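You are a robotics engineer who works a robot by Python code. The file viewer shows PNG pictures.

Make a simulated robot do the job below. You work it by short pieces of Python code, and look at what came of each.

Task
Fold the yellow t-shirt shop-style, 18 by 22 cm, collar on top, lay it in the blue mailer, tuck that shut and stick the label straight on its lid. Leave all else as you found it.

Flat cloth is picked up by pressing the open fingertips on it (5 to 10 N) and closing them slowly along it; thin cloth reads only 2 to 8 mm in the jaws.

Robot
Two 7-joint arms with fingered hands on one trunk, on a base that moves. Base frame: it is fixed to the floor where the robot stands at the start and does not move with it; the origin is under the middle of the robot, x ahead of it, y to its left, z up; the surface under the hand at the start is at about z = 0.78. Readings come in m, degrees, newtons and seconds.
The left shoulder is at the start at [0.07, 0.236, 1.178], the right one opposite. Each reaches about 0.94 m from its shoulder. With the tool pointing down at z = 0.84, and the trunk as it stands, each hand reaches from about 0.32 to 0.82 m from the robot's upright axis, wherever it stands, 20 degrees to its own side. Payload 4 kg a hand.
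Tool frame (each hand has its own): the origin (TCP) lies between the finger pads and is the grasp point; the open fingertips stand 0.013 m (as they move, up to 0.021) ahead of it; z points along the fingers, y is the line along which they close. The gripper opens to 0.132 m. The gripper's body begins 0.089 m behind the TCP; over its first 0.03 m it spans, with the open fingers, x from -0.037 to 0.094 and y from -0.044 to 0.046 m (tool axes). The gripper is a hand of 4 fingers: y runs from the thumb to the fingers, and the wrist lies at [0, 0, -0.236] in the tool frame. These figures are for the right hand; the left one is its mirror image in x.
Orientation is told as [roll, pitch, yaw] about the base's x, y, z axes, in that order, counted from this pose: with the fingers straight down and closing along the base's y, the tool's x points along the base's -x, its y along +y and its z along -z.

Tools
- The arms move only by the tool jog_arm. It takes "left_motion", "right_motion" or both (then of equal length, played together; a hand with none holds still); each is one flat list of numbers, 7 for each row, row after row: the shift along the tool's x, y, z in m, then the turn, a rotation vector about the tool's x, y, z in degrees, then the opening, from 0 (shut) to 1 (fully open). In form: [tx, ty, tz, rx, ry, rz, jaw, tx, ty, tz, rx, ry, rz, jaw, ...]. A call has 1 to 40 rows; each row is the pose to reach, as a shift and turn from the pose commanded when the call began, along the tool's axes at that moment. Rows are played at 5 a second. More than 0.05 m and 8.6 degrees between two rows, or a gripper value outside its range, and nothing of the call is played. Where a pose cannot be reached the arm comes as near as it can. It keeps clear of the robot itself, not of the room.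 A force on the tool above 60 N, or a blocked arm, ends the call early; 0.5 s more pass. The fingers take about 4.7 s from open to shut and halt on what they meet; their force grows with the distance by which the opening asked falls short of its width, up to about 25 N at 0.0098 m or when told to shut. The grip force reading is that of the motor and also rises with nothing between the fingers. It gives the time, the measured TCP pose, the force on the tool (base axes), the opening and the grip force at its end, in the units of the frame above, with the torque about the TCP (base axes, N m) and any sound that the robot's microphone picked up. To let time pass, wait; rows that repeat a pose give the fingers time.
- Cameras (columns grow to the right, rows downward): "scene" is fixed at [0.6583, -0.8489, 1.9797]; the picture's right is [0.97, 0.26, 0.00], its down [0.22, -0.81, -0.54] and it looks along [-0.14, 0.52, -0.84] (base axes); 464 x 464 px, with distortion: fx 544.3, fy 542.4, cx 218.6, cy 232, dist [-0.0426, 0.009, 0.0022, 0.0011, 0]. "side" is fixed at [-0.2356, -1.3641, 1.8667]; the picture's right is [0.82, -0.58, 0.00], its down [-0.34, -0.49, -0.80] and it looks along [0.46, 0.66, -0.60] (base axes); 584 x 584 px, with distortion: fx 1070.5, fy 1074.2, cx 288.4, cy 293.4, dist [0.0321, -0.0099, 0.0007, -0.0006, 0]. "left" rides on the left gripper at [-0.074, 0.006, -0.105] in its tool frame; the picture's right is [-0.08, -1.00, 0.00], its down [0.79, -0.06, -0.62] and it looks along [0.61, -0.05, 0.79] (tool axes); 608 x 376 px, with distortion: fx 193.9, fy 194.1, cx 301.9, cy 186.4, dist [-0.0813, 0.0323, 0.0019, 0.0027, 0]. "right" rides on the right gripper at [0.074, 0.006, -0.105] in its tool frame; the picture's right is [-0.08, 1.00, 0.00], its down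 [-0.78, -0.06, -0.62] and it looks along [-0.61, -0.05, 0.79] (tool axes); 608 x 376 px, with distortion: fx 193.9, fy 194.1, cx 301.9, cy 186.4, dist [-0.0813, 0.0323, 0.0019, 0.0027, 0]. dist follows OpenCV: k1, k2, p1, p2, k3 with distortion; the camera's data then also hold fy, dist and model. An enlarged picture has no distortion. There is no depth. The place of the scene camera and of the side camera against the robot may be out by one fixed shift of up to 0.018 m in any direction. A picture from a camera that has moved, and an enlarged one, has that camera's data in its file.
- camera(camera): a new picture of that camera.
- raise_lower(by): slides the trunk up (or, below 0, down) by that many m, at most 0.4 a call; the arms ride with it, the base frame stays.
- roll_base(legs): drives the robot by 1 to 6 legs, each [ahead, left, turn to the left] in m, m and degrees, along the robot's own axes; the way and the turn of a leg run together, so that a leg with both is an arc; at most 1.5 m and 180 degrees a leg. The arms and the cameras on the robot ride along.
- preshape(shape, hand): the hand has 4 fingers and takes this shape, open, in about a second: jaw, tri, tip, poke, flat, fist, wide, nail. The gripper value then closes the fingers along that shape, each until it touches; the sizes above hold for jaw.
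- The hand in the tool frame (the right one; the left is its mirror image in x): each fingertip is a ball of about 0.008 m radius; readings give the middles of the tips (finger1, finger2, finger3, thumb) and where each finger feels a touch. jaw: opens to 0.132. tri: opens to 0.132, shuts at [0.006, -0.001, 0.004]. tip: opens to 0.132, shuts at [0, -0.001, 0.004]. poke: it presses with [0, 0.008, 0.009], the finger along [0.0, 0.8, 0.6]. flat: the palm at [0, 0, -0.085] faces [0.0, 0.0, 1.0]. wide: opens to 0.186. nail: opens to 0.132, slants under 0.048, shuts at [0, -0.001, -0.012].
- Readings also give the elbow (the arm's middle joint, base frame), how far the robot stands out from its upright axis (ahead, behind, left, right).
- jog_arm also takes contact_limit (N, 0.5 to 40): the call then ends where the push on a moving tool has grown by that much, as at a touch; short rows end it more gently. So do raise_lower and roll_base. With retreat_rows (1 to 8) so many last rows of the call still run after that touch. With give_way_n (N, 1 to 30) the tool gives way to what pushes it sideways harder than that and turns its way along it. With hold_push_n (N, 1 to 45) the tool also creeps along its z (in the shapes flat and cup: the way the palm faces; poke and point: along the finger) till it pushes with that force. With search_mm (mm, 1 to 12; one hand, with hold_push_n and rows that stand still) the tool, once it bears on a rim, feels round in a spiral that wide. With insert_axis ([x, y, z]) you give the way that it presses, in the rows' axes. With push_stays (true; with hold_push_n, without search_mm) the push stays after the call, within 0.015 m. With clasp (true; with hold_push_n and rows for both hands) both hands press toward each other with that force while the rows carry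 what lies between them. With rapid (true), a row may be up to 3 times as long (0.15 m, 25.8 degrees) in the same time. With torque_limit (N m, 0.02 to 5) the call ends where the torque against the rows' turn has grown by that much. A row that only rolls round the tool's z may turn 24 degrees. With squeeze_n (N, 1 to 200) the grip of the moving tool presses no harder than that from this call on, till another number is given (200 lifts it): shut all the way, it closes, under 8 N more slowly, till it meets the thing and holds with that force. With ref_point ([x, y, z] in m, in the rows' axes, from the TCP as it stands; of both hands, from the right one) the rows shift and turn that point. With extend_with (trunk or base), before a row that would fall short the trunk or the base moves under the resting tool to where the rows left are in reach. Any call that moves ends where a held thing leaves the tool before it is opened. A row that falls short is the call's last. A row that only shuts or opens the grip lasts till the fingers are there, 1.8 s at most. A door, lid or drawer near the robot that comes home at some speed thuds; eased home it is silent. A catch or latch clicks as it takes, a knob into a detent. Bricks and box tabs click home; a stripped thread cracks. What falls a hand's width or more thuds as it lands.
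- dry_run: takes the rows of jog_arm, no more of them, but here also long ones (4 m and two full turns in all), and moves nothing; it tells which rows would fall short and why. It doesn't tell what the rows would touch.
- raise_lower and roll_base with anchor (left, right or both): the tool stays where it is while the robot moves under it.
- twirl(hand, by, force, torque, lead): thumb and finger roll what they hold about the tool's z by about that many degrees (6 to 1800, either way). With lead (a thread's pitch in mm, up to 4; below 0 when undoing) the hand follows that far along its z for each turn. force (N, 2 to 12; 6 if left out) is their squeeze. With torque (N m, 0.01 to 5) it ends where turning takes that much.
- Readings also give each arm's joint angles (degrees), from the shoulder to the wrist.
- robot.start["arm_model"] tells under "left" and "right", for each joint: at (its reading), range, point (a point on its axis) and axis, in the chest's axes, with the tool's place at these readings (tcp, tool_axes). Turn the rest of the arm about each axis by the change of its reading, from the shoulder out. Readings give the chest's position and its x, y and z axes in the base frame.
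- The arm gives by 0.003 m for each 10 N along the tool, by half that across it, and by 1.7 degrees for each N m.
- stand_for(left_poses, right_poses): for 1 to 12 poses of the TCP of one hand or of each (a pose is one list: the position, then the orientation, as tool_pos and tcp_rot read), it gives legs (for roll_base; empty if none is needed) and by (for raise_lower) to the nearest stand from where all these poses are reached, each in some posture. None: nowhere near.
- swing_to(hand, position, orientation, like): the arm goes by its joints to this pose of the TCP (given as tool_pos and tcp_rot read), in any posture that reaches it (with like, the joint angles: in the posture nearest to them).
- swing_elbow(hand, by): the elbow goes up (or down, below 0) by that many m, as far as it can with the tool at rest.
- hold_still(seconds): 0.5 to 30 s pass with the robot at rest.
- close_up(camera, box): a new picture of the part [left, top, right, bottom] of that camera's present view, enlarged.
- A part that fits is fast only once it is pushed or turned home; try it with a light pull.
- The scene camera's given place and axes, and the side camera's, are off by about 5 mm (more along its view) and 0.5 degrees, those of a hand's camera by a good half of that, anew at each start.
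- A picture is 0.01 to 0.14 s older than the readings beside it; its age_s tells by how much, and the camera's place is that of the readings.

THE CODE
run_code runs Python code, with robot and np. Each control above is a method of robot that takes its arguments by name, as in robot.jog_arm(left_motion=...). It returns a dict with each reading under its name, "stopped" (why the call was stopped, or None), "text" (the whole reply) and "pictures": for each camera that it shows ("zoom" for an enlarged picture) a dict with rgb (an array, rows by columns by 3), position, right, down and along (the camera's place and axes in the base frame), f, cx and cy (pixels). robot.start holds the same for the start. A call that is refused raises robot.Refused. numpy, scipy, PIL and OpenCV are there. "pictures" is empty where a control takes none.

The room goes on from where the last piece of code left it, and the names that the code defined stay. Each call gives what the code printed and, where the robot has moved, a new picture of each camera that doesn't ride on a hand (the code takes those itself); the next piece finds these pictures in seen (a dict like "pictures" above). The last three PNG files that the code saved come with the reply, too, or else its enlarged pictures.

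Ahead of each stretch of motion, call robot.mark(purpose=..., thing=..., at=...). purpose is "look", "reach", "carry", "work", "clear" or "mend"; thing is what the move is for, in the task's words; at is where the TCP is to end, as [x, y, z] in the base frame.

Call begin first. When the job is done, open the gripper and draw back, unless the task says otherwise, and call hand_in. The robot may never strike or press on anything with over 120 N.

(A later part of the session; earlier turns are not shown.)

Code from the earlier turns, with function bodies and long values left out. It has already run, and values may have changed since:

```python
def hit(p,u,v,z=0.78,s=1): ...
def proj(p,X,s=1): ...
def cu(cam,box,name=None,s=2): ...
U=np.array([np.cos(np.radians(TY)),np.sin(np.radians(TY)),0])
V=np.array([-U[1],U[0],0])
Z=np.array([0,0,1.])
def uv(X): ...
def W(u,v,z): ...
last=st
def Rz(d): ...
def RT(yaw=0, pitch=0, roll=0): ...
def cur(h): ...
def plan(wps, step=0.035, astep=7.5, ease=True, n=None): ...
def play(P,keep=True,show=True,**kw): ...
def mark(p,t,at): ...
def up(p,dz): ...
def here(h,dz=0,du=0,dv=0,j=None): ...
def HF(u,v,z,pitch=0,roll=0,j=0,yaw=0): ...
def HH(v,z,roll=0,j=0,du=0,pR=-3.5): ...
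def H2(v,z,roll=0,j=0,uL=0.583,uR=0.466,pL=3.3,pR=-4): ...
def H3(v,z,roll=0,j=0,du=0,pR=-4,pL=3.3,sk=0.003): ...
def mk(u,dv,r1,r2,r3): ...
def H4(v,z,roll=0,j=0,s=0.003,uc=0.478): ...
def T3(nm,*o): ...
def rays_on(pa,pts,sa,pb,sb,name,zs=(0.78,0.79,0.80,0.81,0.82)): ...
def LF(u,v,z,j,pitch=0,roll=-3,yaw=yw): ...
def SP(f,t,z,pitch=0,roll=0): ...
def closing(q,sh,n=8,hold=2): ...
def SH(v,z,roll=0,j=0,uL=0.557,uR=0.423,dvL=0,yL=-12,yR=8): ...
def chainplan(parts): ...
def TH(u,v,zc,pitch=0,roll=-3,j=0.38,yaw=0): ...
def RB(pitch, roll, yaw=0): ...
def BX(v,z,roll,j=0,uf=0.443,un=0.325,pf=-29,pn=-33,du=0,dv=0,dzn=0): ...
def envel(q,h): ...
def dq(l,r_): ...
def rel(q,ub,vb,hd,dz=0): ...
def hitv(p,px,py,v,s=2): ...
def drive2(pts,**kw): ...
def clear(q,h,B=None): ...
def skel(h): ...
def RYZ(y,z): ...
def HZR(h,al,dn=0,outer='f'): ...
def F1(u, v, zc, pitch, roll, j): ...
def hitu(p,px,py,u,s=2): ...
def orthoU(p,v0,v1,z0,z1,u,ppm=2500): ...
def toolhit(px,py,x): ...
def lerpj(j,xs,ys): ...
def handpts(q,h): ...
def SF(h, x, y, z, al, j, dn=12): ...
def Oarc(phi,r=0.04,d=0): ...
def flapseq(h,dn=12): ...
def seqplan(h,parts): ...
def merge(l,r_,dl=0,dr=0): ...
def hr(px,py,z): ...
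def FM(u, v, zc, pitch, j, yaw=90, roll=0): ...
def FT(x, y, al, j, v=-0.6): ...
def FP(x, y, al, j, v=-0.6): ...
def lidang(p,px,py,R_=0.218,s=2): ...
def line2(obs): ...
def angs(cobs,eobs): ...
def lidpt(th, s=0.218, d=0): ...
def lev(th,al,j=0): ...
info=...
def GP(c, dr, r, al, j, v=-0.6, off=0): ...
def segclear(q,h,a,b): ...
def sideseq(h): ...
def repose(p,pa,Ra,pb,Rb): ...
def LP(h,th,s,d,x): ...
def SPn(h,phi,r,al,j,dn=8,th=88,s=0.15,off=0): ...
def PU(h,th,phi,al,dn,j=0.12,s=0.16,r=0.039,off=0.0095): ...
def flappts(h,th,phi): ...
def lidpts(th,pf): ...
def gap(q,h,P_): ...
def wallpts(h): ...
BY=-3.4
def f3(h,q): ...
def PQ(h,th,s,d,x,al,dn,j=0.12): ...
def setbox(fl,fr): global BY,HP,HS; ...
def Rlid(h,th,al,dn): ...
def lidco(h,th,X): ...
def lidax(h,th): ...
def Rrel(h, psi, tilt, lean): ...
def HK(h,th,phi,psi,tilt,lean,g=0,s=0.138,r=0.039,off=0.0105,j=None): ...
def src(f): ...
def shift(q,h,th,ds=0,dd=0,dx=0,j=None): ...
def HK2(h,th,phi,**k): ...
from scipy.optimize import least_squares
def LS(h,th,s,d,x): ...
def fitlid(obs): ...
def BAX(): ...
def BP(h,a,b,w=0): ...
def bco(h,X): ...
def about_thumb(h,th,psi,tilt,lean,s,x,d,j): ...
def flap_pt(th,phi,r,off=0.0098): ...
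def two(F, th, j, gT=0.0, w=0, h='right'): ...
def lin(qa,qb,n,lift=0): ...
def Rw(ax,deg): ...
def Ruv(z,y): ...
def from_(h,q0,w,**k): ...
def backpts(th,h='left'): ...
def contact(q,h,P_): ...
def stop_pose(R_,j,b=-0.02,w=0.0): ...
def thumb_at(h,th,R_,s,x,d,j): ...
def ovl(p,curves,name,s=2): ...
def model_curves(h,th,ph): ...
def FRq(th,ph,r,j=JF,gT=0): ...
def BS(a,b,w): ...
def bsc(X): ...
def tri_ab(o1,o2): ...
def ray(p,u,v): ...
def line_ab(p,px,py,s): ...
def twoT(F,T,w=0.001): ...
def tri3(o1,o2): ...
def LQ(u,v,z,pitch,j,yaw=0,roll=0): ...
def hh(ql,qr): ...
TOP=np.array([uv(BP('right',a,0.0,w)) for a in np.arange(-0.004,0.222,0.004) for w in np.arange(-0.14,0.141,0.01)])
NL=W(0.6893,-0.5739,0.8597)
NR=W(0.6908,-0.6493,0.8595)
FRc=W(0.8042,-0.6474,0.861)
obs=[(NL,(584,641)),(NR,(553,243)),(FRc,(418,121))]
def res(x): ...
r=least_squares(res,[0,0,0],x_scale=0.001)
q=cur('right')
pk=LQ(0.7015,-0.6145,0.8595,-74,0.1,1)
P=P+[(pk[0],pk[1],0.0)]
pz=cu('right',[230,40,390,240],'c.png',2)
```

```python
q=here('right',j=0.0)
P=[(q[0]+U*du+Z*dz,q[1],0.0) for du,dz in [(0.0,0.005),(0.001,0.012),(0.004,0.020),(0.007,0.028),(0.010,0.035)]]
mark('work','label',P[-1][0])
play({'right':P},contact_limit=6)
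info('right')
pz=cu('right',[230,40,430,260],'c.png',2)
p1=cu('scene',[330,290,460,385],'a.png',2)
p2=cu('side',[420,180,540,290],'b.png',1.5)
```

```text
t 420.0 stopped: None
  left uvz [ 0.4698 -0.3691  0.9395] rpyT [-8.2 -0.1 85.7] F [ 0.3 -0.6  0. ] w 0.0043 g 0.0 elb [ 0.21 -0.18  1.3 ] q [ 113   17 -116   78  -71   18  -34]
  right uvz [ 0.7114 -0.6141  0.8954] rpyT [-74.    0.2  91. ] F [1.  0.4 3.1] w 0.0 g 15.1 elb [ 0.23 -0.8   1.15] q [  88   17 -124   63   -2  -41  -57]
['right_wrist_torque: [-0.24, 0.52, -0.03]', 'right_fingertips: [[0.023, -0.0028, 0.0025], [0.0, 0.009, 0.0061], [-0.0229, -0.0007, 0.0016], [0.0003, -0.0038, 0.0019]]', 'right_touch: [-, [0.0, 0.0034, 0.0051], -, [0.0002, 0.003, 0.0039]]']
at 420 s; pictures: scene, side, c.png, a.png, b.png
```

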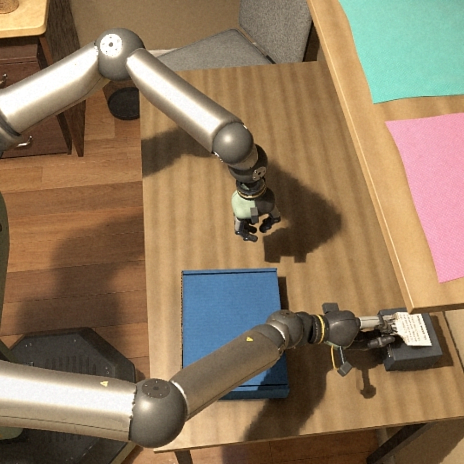

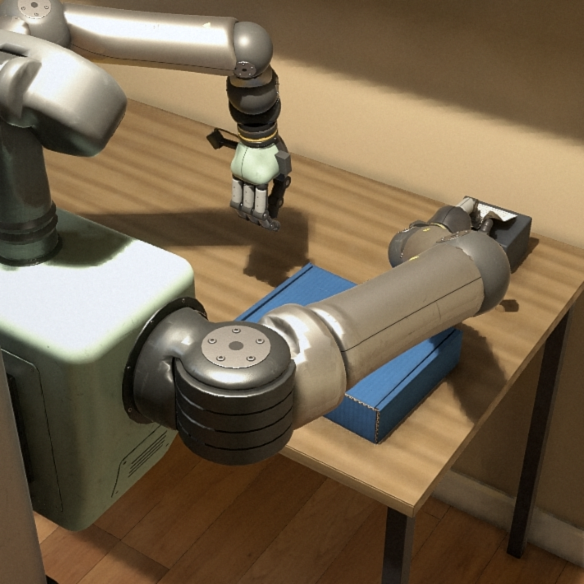

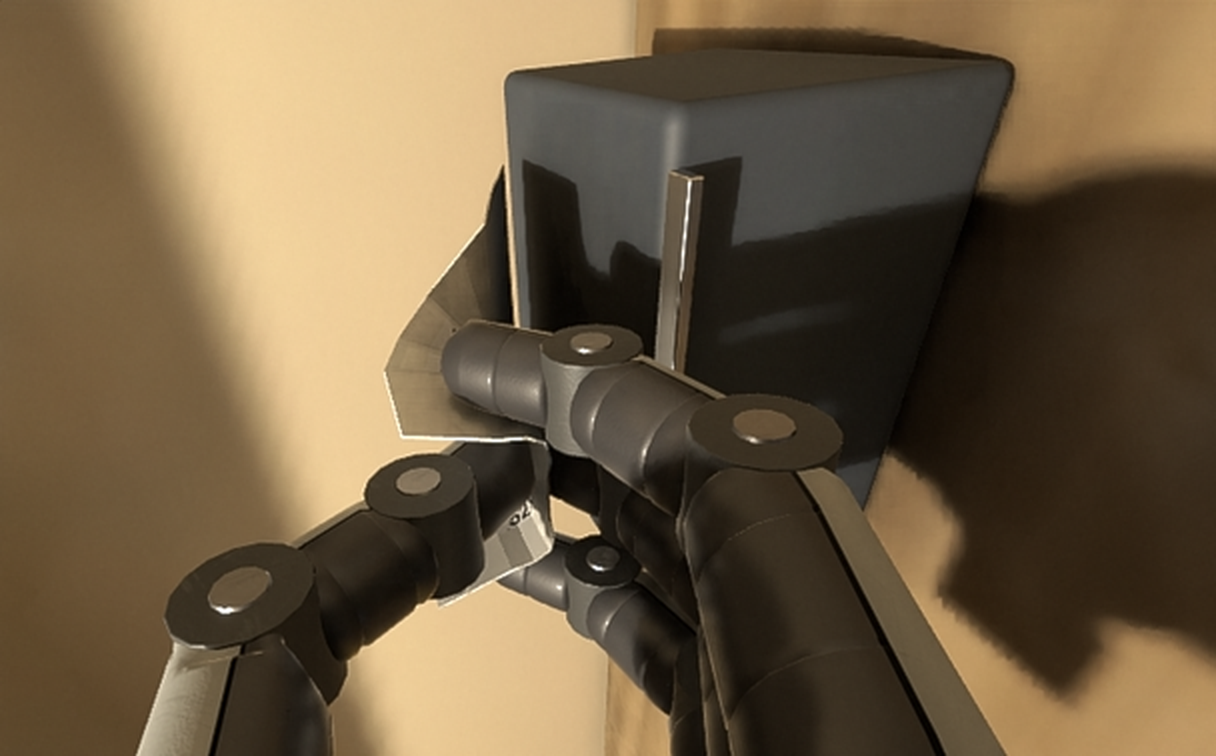

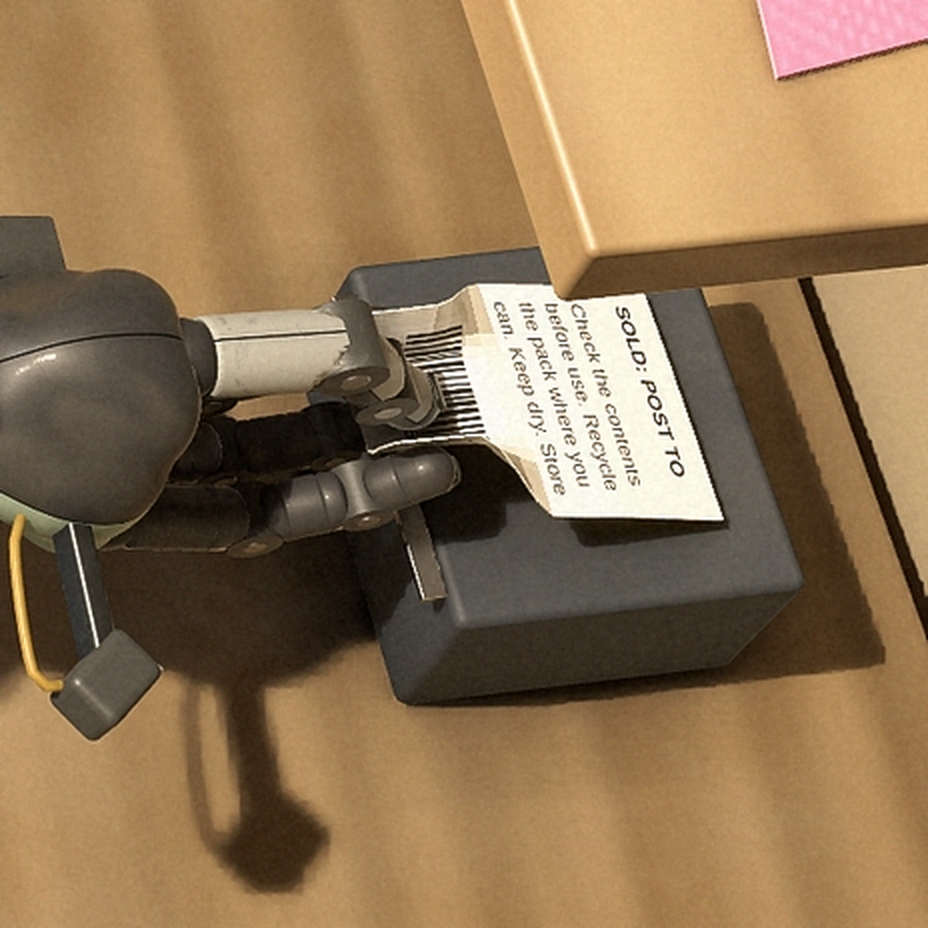

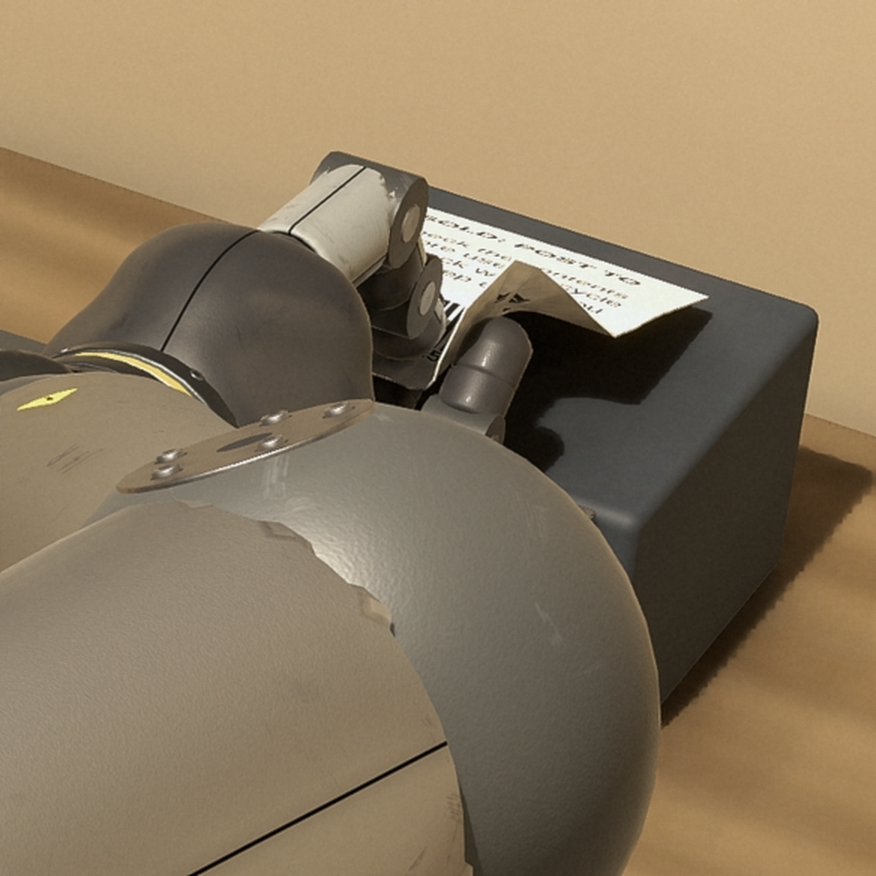

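```python
hov=LQ(0.372,-0.553,0.918,-68,0.0,-3.5)
P=plan({'right':[LQ(0.70,-0.613,0.925,-74,0.0,1),LQ(0.55,-0.587,0.942,-72,0.0,-1),hov]},step=0.028)['right']
P=[(p[0],p[1],0.0) for p in P]
ext=[LQ(0.368,-0.553,0.893,-66,0,-4),LQ(0.362,-0.553,0.88,-64,0,-4),LQ(0.345,-0.553,0.886,-60,0.08,-4),LQ(0.32,-0.56,0.90,-50,0.08,-4)]
r_=dq([here('left')]*(len(P)+len(ext)),P+ext); print(len(P),r_)
if r_=='ok':
    mark('carry','label',hov[0])
    play({'right':P})
    info('right')
    pz=cu('right',[200,20,460,280],'c.png',2)
    p1=cu('scene',[170,255,310,405],'a.png',3)
    p2=cu('side',[280,250,470,440],'b.png',2)
```

```text
16 ok
t 423.7 stopped: None
  left uvz [ 0.4699 -0.369   0.9394] rpyT [-8.2 -0.1 85.7] F [ 0.3 -0.6  0. ] w 0.0043 g 0.0 elb [ 0.21 -0.18  1.3 ] q [ 112   17 -116   78  -71   18  -34]
  right uvz [ 0.3721 -0.5521  0.9195] rpyT [-68.1  -0.1  86.7] F [1.2 0.3 3.1] w 0.0 g 14.9 elb [ 0.16 -0.89  1.03] q [  61   33  -87  129  -33 -100  -58]
['right_wrist_torque: [-0.21, 0.54, -0.02]', 'right_fingertips: [[0.0226, -0.0045, 0.0028], [0.0, 0.009, 0.0061], [-0.0231, -0.0023, 0.0027], [-0.0005, -0.0034, 0.0034]]', 'right_touch: [-, [-0.0008, 0.0031, 0.0047], -, [0.0004, 0.0031, 0.0053]]']
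at 424 s; pictures: scene, side, c.png, a.png, b.png
```

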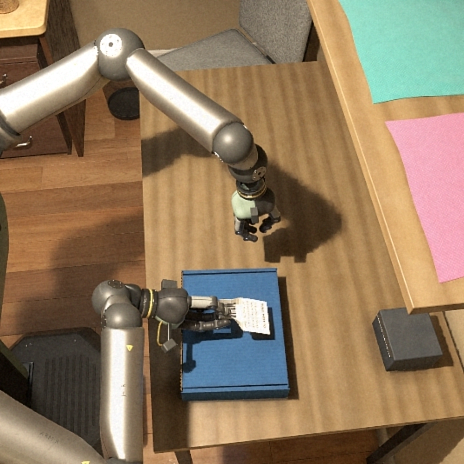

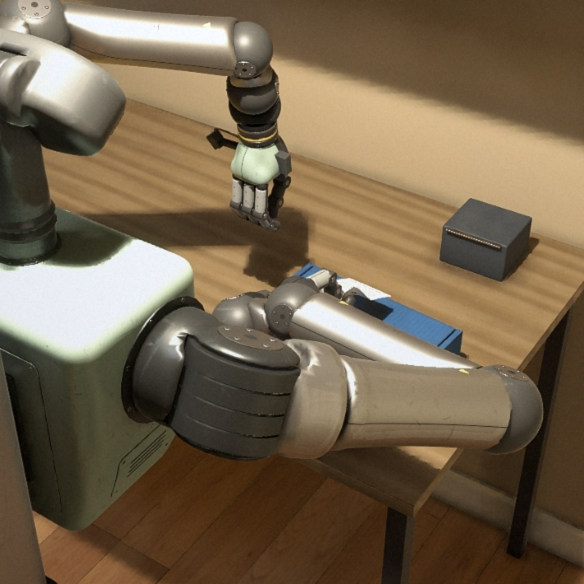

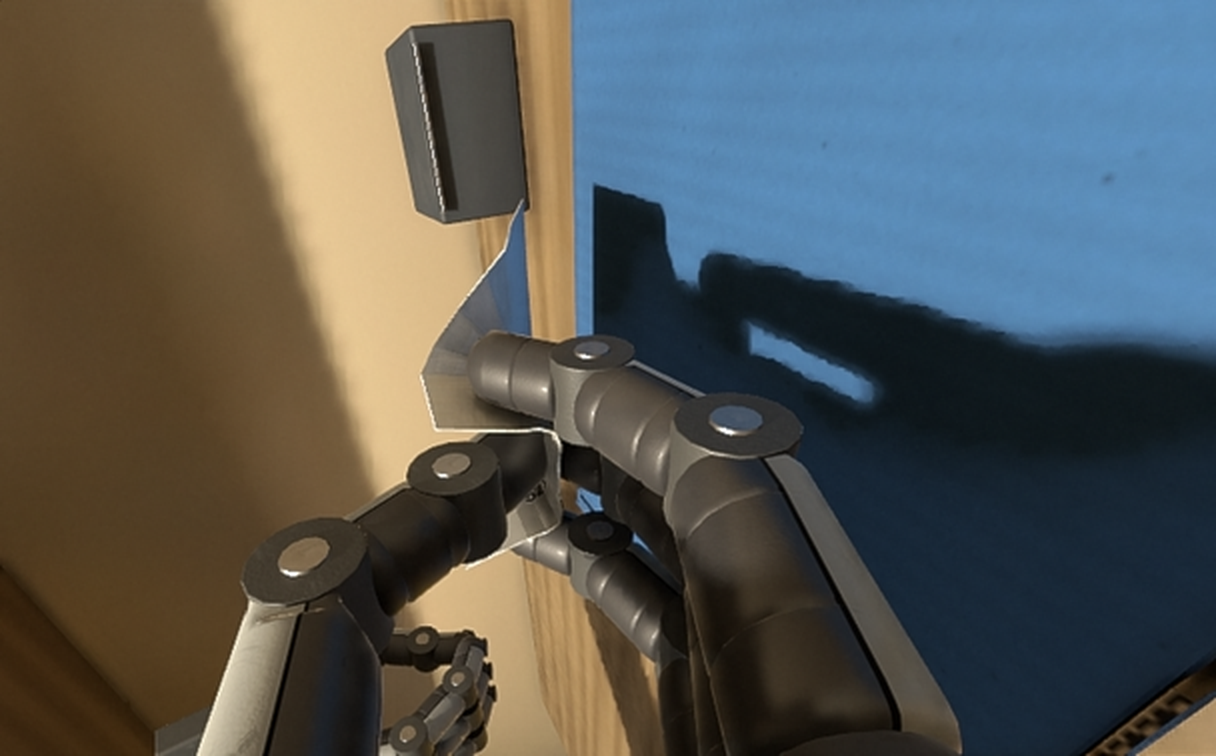

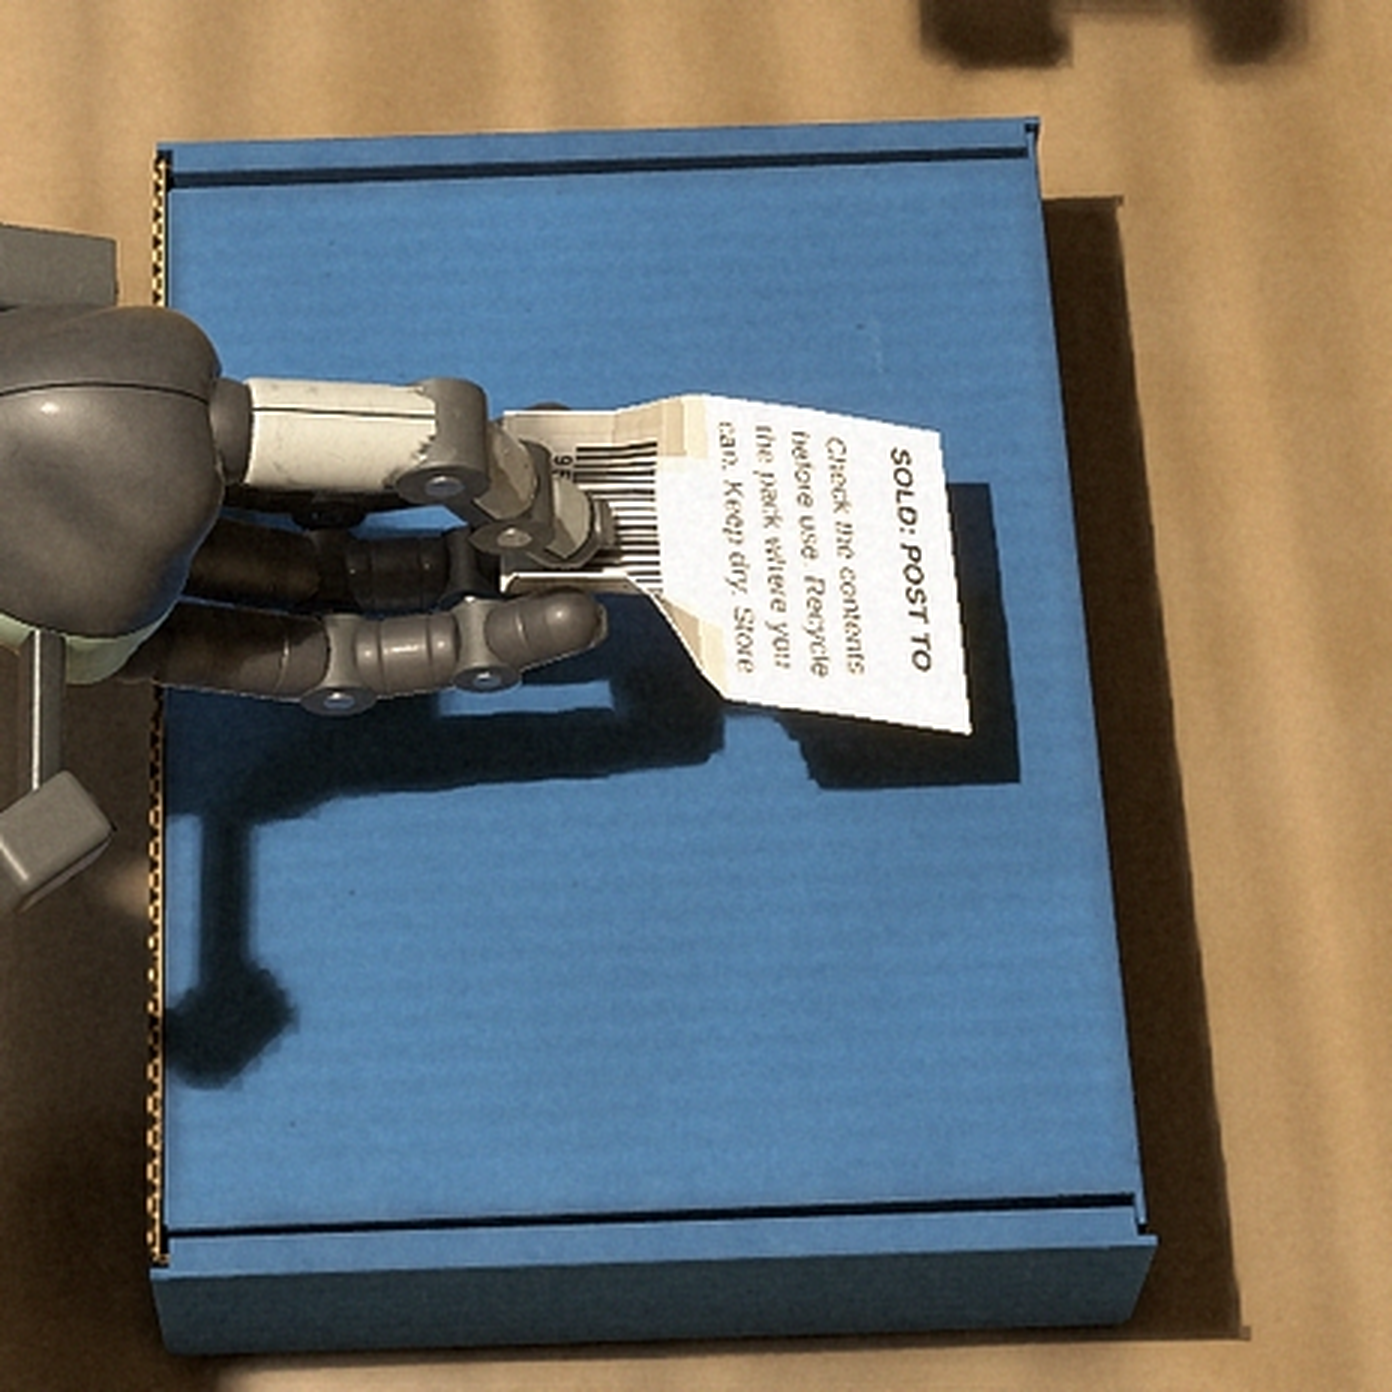

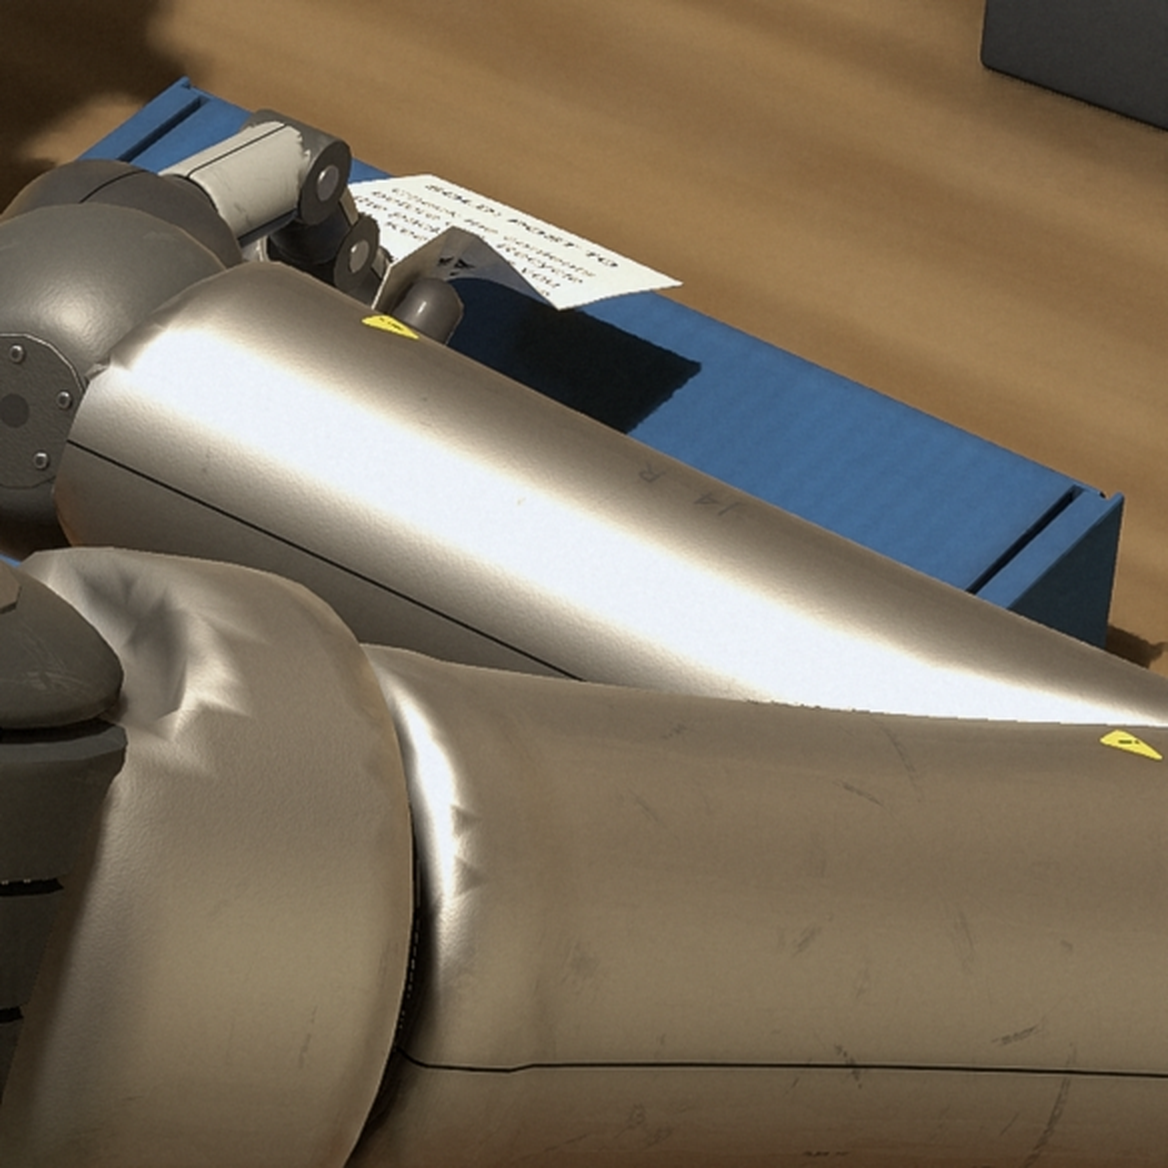

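```python
Cb=[uv(hit(p1,x,y,0.849,3)) for x,y in [(157,143),(150,1271),(1157,1238),(1040,117)]]
print(Cb); setbox(Cb[0],Cb[1]); bu,bv=BAX()
print('side yaw',np.degrees(np.arctan2(*(Cb[2]-Cb[1])[[1,0]])),np.degrees(np.arctan2(*(Cb[3]-Cb[0])[[1,0]])),'back',np.degrees(np.arctan2(-(Cb[3]-Cb[2])[0],(Cb[3]-Cb[2])[1])))
pts={'FL':((939,433),(433,175)),'FR':((970,734),(682,284)),'MR':((723,697),(560,309))}
Lb={}
for k,(a,b) in pts.items():
    X,e=tri3((p1,*a,3),(p2,*b,2)); Lb[k]=bsc(W(*X)); print(k,X,e,Lb[k])
print('back corners',tri3((p1,1040,117,3),(p2,185,77,2)),tri3((p1,1157,1238,3),(p2,1124,494,2)))
d=Lb['FL']-Lb['FR']; print('far edge',d,np.linalg.norm(d),'yaw',np.degrees(np.arctan2(d[0],d[2])),'roll',np.degrees(np.arctan2(d[1],d[2])))
d=Lb['MR']-Lb['FR']; print('side edge',d,np.linalg.norm(d),'yaw',np.degrees(np.arctan2(-d[2],d[0])),'slope',np.degrees(np.arctan2(d[1],d[0])))
sh=[bsc(hit(p1,x,y,0.848,3)) for x,y in [(989,483),(1019,781),(820,788)]]; print(sh, np.degrees(np.arctan2((sh[0]-sh[1])[0],(sh[0]-sh[1])[2])))
q=cur('right'); print('tcp',bco('right',q[0])); print('low',min((np.array(handpts((*q,0.0),'right')[0])[:,2]-np.array(handpts((*q,0.0),'right')[1]))))
```

```text
[array([ 0.2912, -0.4009,  0.849 ]), array([ 0.2705, -0.6856,  0.849 ]), array([ 0.4951, -0.7016,  0.849 ]), array([ 0.5151, -0.4168,  0.849 ])]
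-4.1592745080851286 {'left': array([ 0.5101, -0.4285]), 'right': array([ 0.4912, -0.6889])}
side yaw -4.084211662653175 -4.058327839844406 back -4.0021116556140885
FL [ 0.4712 -0.5181  0.8849] 0.0009 [0.0323 0.0339 0.0384]
FR [ 0.4669 -0.5928  0.8845] 0.0003 [ 0.0312  0.0335 -0.0364]
MR [ 0.4095 -0.5893  0.9116] 0.0006 [ 0.0887  0.0606 -0.0371]
back corners (array([ 0.5151, -0.4169,  0.8491]), 0.0001) (array([ 0.4952, -0.7025,  0.8496]), 0.0014)
far edge [0.0011 0.0004 0.0748] 0.07481976566442902 yaw 0.8500558751392309 roll 0.27570150753299777
side edge [ 0.0575  0.0271 -0.0007] 0.06360281461964078 yaw 0.7009509038502779 slope 25.20849601110749
[array([ 0.0172, -0.003 ,  0.0423]), array([ 0.0165, -0.003 , -0.0342]), array([ 0.0635, -0.003 , -0.0344])] 0.5087793805532643
tcp [0.1301 0.0685 0.0031]
low 0.8888768628993348
at 424 s; pictures: none, as the robot has not moved
```

```python
qR=here('right',j=0.0); qc=cur('right')
# label far-edge midpoint, rigid with the hand (scene coordinates)
Fm=(Lb['FL']+Lb['FR'])/2; Fm_w=BS(*Fm); loc=qc[1].T@(Fm_w-qc[0])
def lay(a,b,dp,j=0.0):
    R_=Rw(bv,dp)@Rw(Z,-0.65)@qR[1]
    return (BS(a,b,0.0)-R_@loc+(qR[0]-qc[0]),R_,j)
tgt=lay(0.050,-0.0035,2.5); print(uv(tgt[0]),bco('right',tgt[0]),'clear',gap(tgt,'right',TOP)+0.003, uv(tgt[1][:,2]))
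RRr=[lay(a,b,dp) for a,b,dp in [(0.035,0.031,0.4),(0.040,0.025,1.0),(0.045,0.018,1.6),(0.049,0.011,2.2),(0.050,0.005,2.5),(0.050,0.001,2.5),(0.050,-0.002,2.5),(0.050,-0.0035,2.5)]]
JL=0.45
def LF(a,b,w=0,pitch=-10,j=JL):
    R_=Rz(BY)@RT(90,pitch,0); return (BP('left',a,b,w)-R_@np.array([0,0.008+0.066*j,0.005]),R_,j)
qh=LF(0.064,0.034)
LLl=plan({'left':[(qh[0]+V*0.08+Z*0.035,qh[1],0.28),qh]},step=0.02)['left']
n=max(len(LLl),len(RRr)); LL=[LLl[min(i,len(LLl)-1)] for i in range(n)]; RR=[RRr[min(i,len(RRr)-1)] for i in range(n)]
print(n,[round(q[2],2) for q in LL],[hh(a,b) for a,b in zip(LL,RR)])
def back(q,da,dz,dp,j): return (q[0]-bu*da+Z*dz,Rw(bv,dp)@q[1],j)
ext=[back(tgt,0,0.002,0,0.12),back(tgt,0.018,0.001,4,0.12),back(tgt,0.038,0.001,10,0.12),back(tgt,0.05,0.02,18,0.12)]
extL=[LF(0.064,0.009)]*4
r_=dq(LL+extL,RR+ext); print(r_)
```

```text
[ 0.3554 -0.5513  0.8851] [0.1468 0.0341 0.0028] clear 0.008 [ 0.9076 -0.0658 -0.4147]
12 [np.float64(0.05), np.float64(0.08), np.float64(0.13), np.float64(0.17), np.float64(0.21), np.float64(0.26), np.float64(0.3), np.float64(0.33), np.float64(0.37), np.float64(0.41), np.float64(0.44), np.float64(0.45)] [0.136, 0.126, 0.114, 0.104, 0.094, 0.084, 0.072, 0.061, 0.051, 0.044, 0.042, 0.04]
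ok
at 424 s; pictures: scene, side
```

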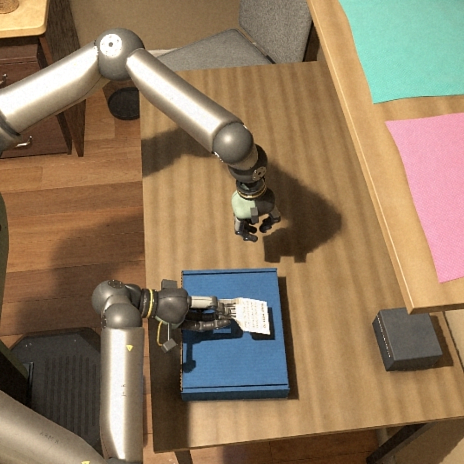

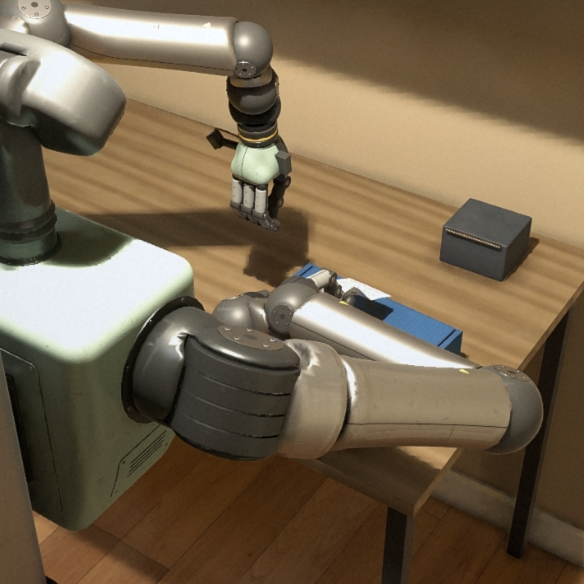

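```python
mark('carry','label',tgt[0])
play({'left':LL,'right':RR})
info('right')
pz=cu('right',[220,40,440,260],'c.png',2)
p1=cu('scene',[185,275,295,385],'a.png',3)
p2=cu('side',[300,240,440,380],'b.png',2)
```

```text
t 427.0 stopped: None
  left uvz [ 0.4735 -0.5575  0.8963] rpyT [-10.   -0.1  85.7] F [ 0.4 -0.  -0.1] w 0.0578 g 0.0 elb [ 0.22 -0.35  1.25] q [ 104  -11 -116   53  -70   19  -28]
  right uvz [ 0.3554 -0.5511  0.886 ] rpyT [-65.4  -0.1  85.9] F [1.2 0.2 2.9] w 0.0 g 15.1 elb [ 0.16 -0.88  1.02] q [  59   32  -90  127  -33 -101  -56]
['right_wrist_torque: [-0.2, 0.52, -0.02]', 'right_fingertips: [[0.0226, -0.0045, 0.0028], [0.0, 0.009, 0.0061], [-0.0231, -0.0023, 0.0027], [-0.0005, -0.0034, 0.0034]]', 'right_touch: [-, [0.0004, 0.0035, 0.0047], -, [0.0001, 0.0033, 0.0047]]']
at 427 s; pictures: scene, side, c.png, a.png, b.png
```

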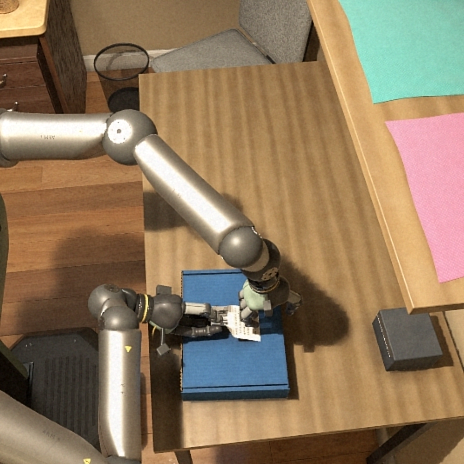

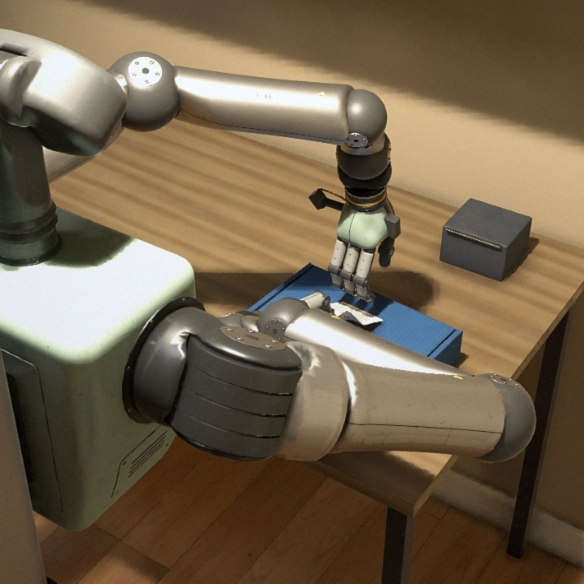

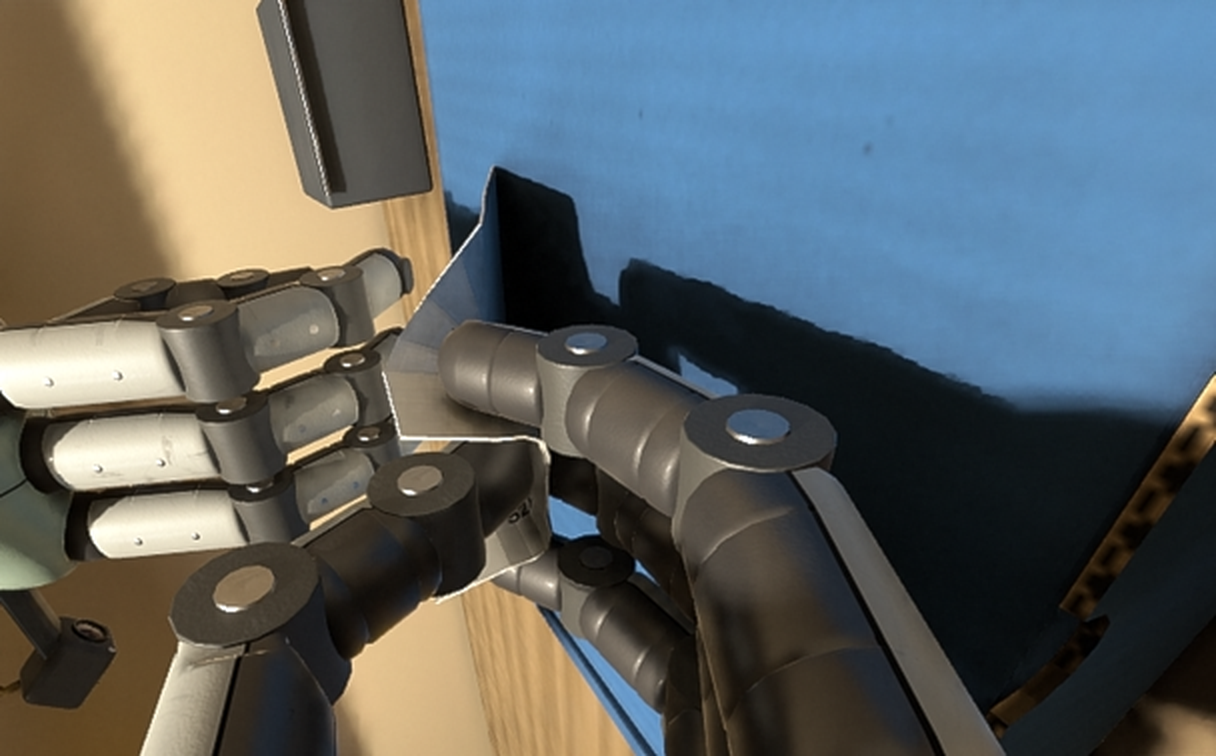

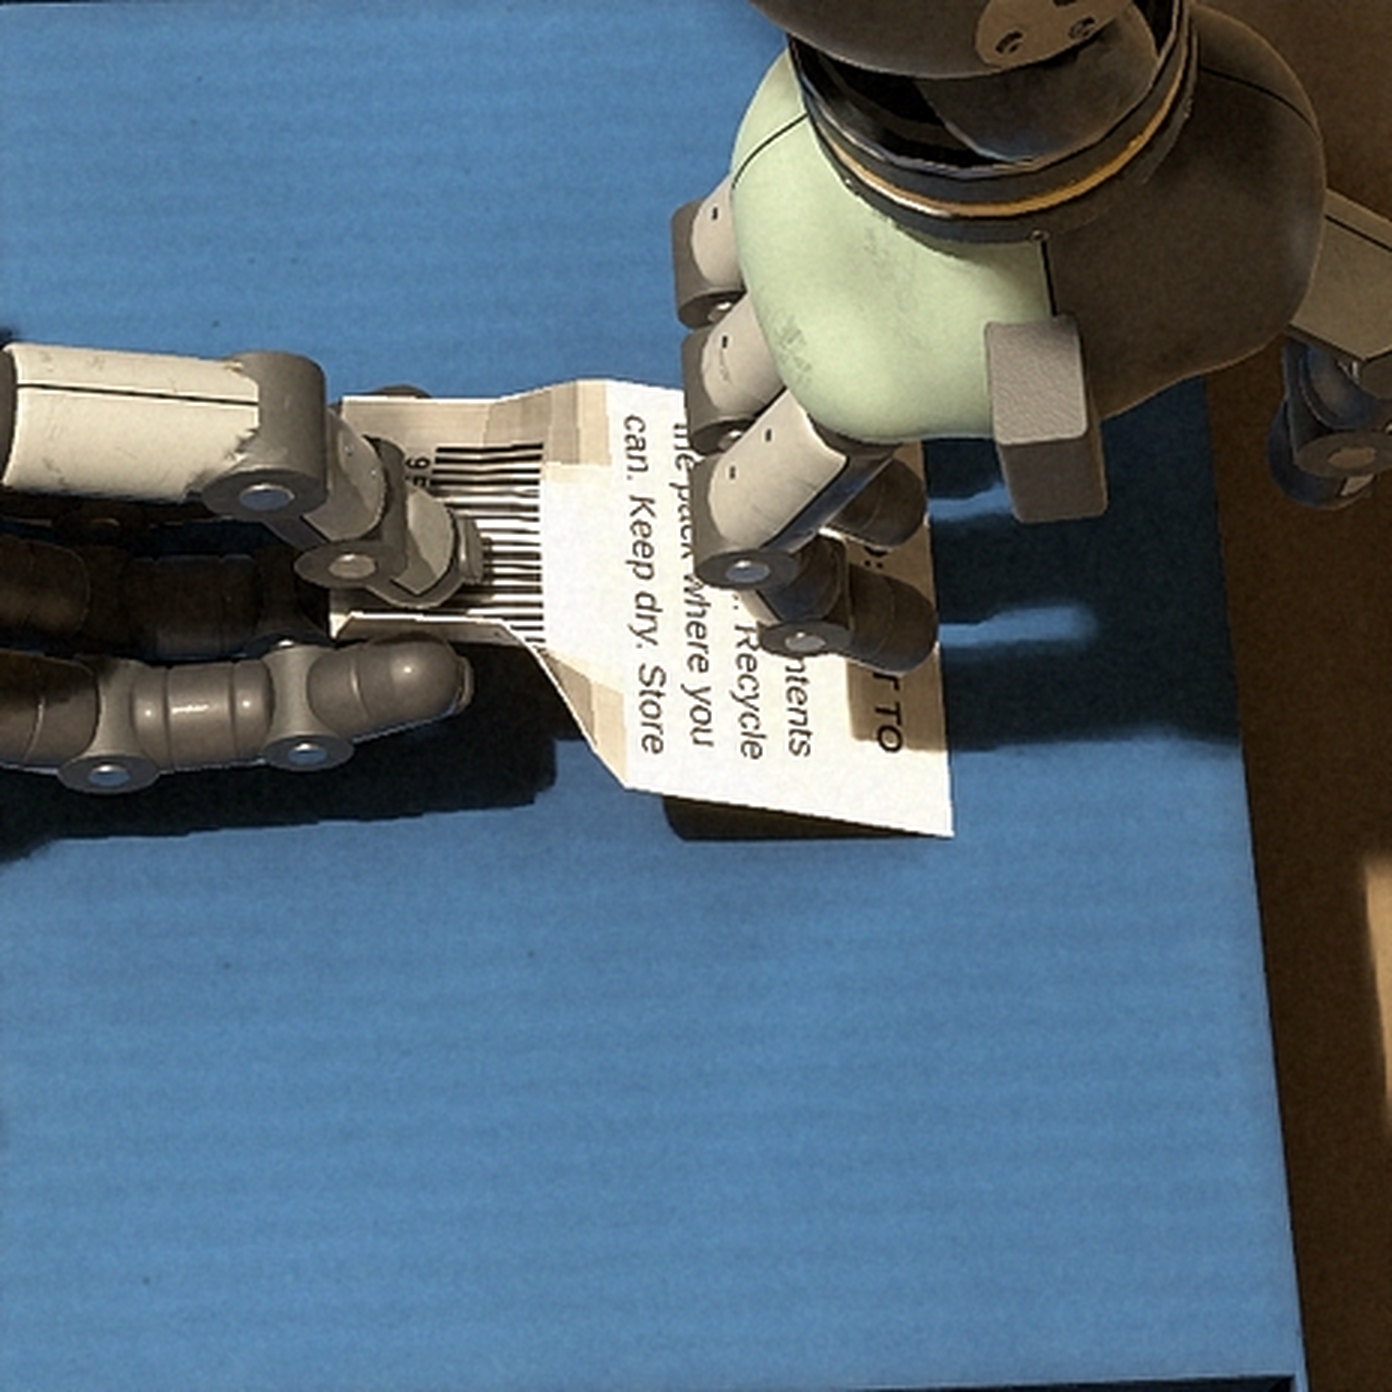

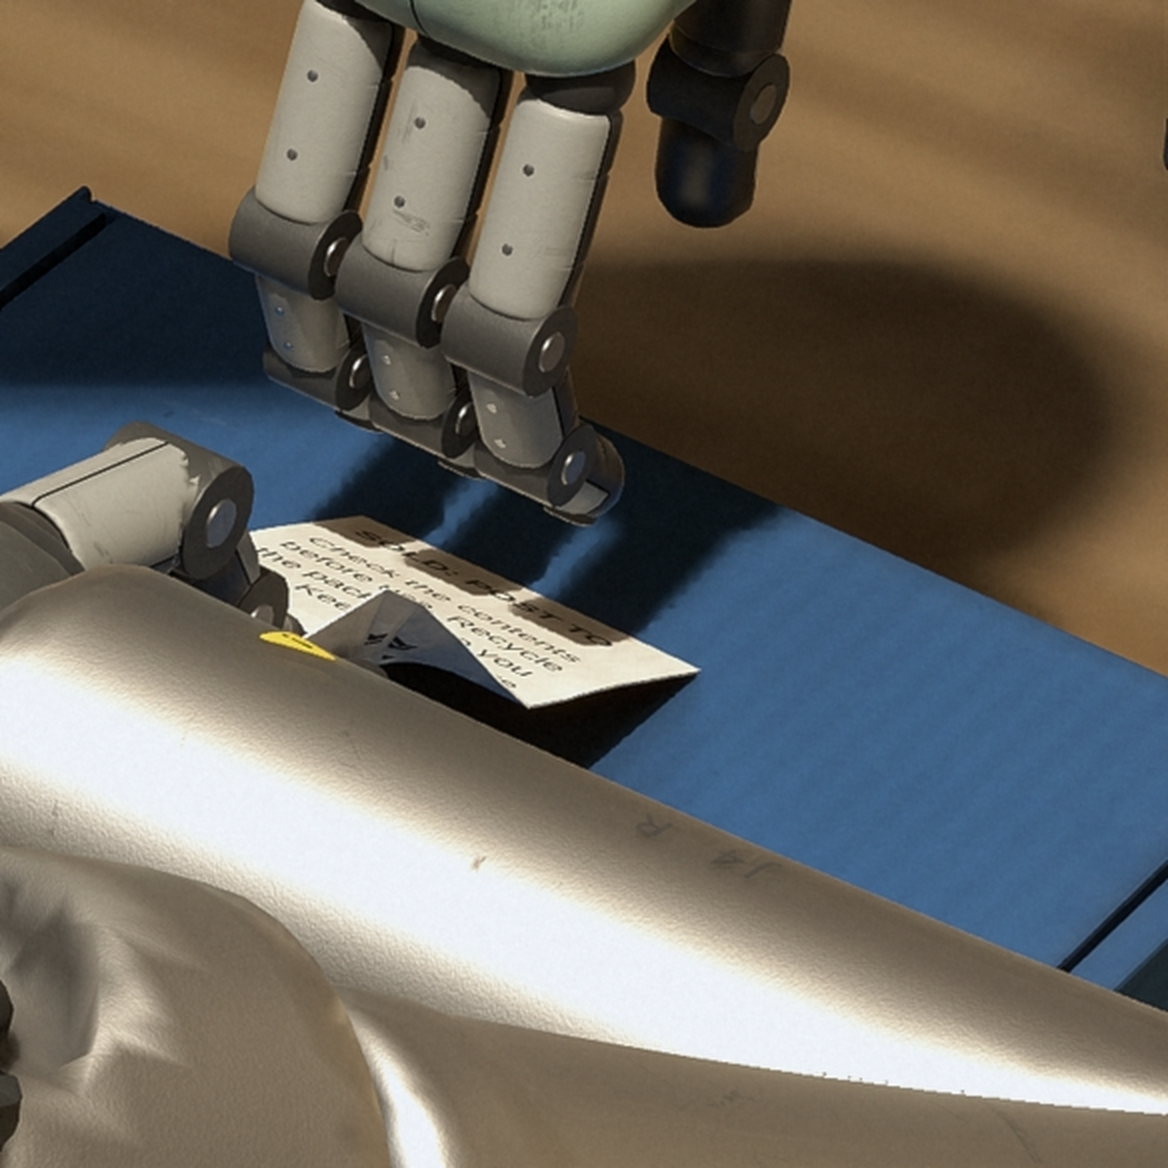

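```python
X,e=tri3((p1,953,835,3),(p2,700,671,2)); FRn=bsc(W(*X)); print('FR',FRn,e)
zf=X[2]
A=bsc(hit(p1,926,450,zf,3)); print('edge pt',A,'yaw',np.degrees(np.arctan2(A[0]-FRn[0],A[2]-FRn[2])))
A1=bsc(hit(p2,360,517,zf,2));A2=bsc(hit(p2,700,671,zf,2)); print('side cam',A1,A2,np.degrees(np.arctan2(A1[0]-A2[0],A1[2]-A2[2])))
X,e=tri3((p1,628,788,3),(p2,528,706,2)); M=bsc(W(*X)); print('MR',M,e,'yaw',np.degrees(np.arctan2(-(M-FRn)[2],(M-FRn)[0])))
X,e=tri3((p1,893,622,3),(p2,590,485,2)); print('left f3',bsc(W(*X)),e)
X,e=tri3((p1,803,640,3),(p2,573,465,2)); print('left f3 DIP cap',bsc(W(*X)),e)
q=cur('left'); t=last['left_fingertips']; print([bsc(q[0]+q[1]@np.array(x)) for x in t])
```

```text
FR [ 0.0485 -0.0021 -0.0376] 0.0001
edge pt [ 0.0481 -0.0021  0.0344] yaw -0.30853388200738024
side cam [ 0.0493 -0.0021  0.0379] [ 0.0485 -0.0021 -0.0377] 0.5846236529817183
MR [ 0.1052  0.0248 -0.0375] 0.0006 yaw -0.13265007254865896
left f3 [ 0.0592  0.0378 -0.0165] 0.0032
left f3 DIP cap [ 0.0762  0.0553 -0.0249] 0.0002
[array([0.0625, 0.034 , 0.0222]), array([ 0.0628,  0.034 , -0.001 ]), array([ 0.0624,  0.0337, -0.0235]), array([-0.0113,  0.0481, -0.0014])]
at 427 s; pictures: none, as the robot has not moved
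```

```python
WL=-0.0065
P=[LF(0.066,0.022,WL*0.7),LF(0.0665,0.014,WL),LF(0.0665,0.009,WL),LF(0.0665,0.005,WL),LF(0.0665,0.002,WL),LF(0.0665,-0.001,WL)]
mark('work','label',P[-2][0])
play({'left':P},contact_limit=3.5)
info('left');info('right')
q=cur('left'); print([bco('left',q[0]+q[1]@np.array(x)) for x in last['left_fingertips']])
pz=cu('right',[220,40,440,260],'c.png',2)
p1=cu('scene',[185,275,295,385],'a.png',2)
p2=cu('side',[300,240,440,380],'b.png',2)
```

```text
t 429.4 stopped: stopped in row 6 (left hand): the force on the tool changed by as much as was asked; the commanded pose now lies on the row's line, as far along as the tool got
  left uvz [ 0.4703 -0.564   0.8652] rpyT [-9.9 -0.1 85.7] F [ 0.5 -0.2  1. ] w 0.0583 g 0.3 elb [ 0.22 -0.35  1.23] q [ 101  -12 -116   52  -68   17  -27]
  right uvz [ 0.3559 -0.5504  0.8854] rpyT [-65.4  -0.1  85.9] F [1.5 0.2 2.5] w 0.0 g 15.3 elb [ 0.16 -0.88  1.02] q [  59   32  -90  127  -33 -101  -55]
['left_wrist_torque: [-0.03, 0.12, 0.0]', 'left_fingertips: [[-0.0229, 0.0368, 0.005], [0.0001, 0.038, 0.0053], [0.0228, 0.0366, 0.0053], [0.0005, -0.0384, 0.0039]]', 'left_touch: [-, [0.0043, 0.038, 0.0144], -, -]']
['right_wrist_torque: [-0.18, 0.5, -0.01]', 'right_fingertips: [[0.0226, -0.0045, 0.0028], [0.0, 0.009, 0.0061], [-0.0231, -0.0023, 0.0027], [-0.0005, -0.0034, 0.0034]]', 'right_touch: [-, [0.0003, 0.0033, 0.0051], -, [0.0007, 0.002, 0.0044]]']
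[array([0.0653, 0.003 , 0.0165]), array([ 0.0664,  0.0024, -0.0065]), array([ 0.0651,  0.0026, -0.0292]), array([-0.0086,  0.017 , -0.0071])]
at 429 s; pictures: scene, side, c.png, a.png, b.png
```

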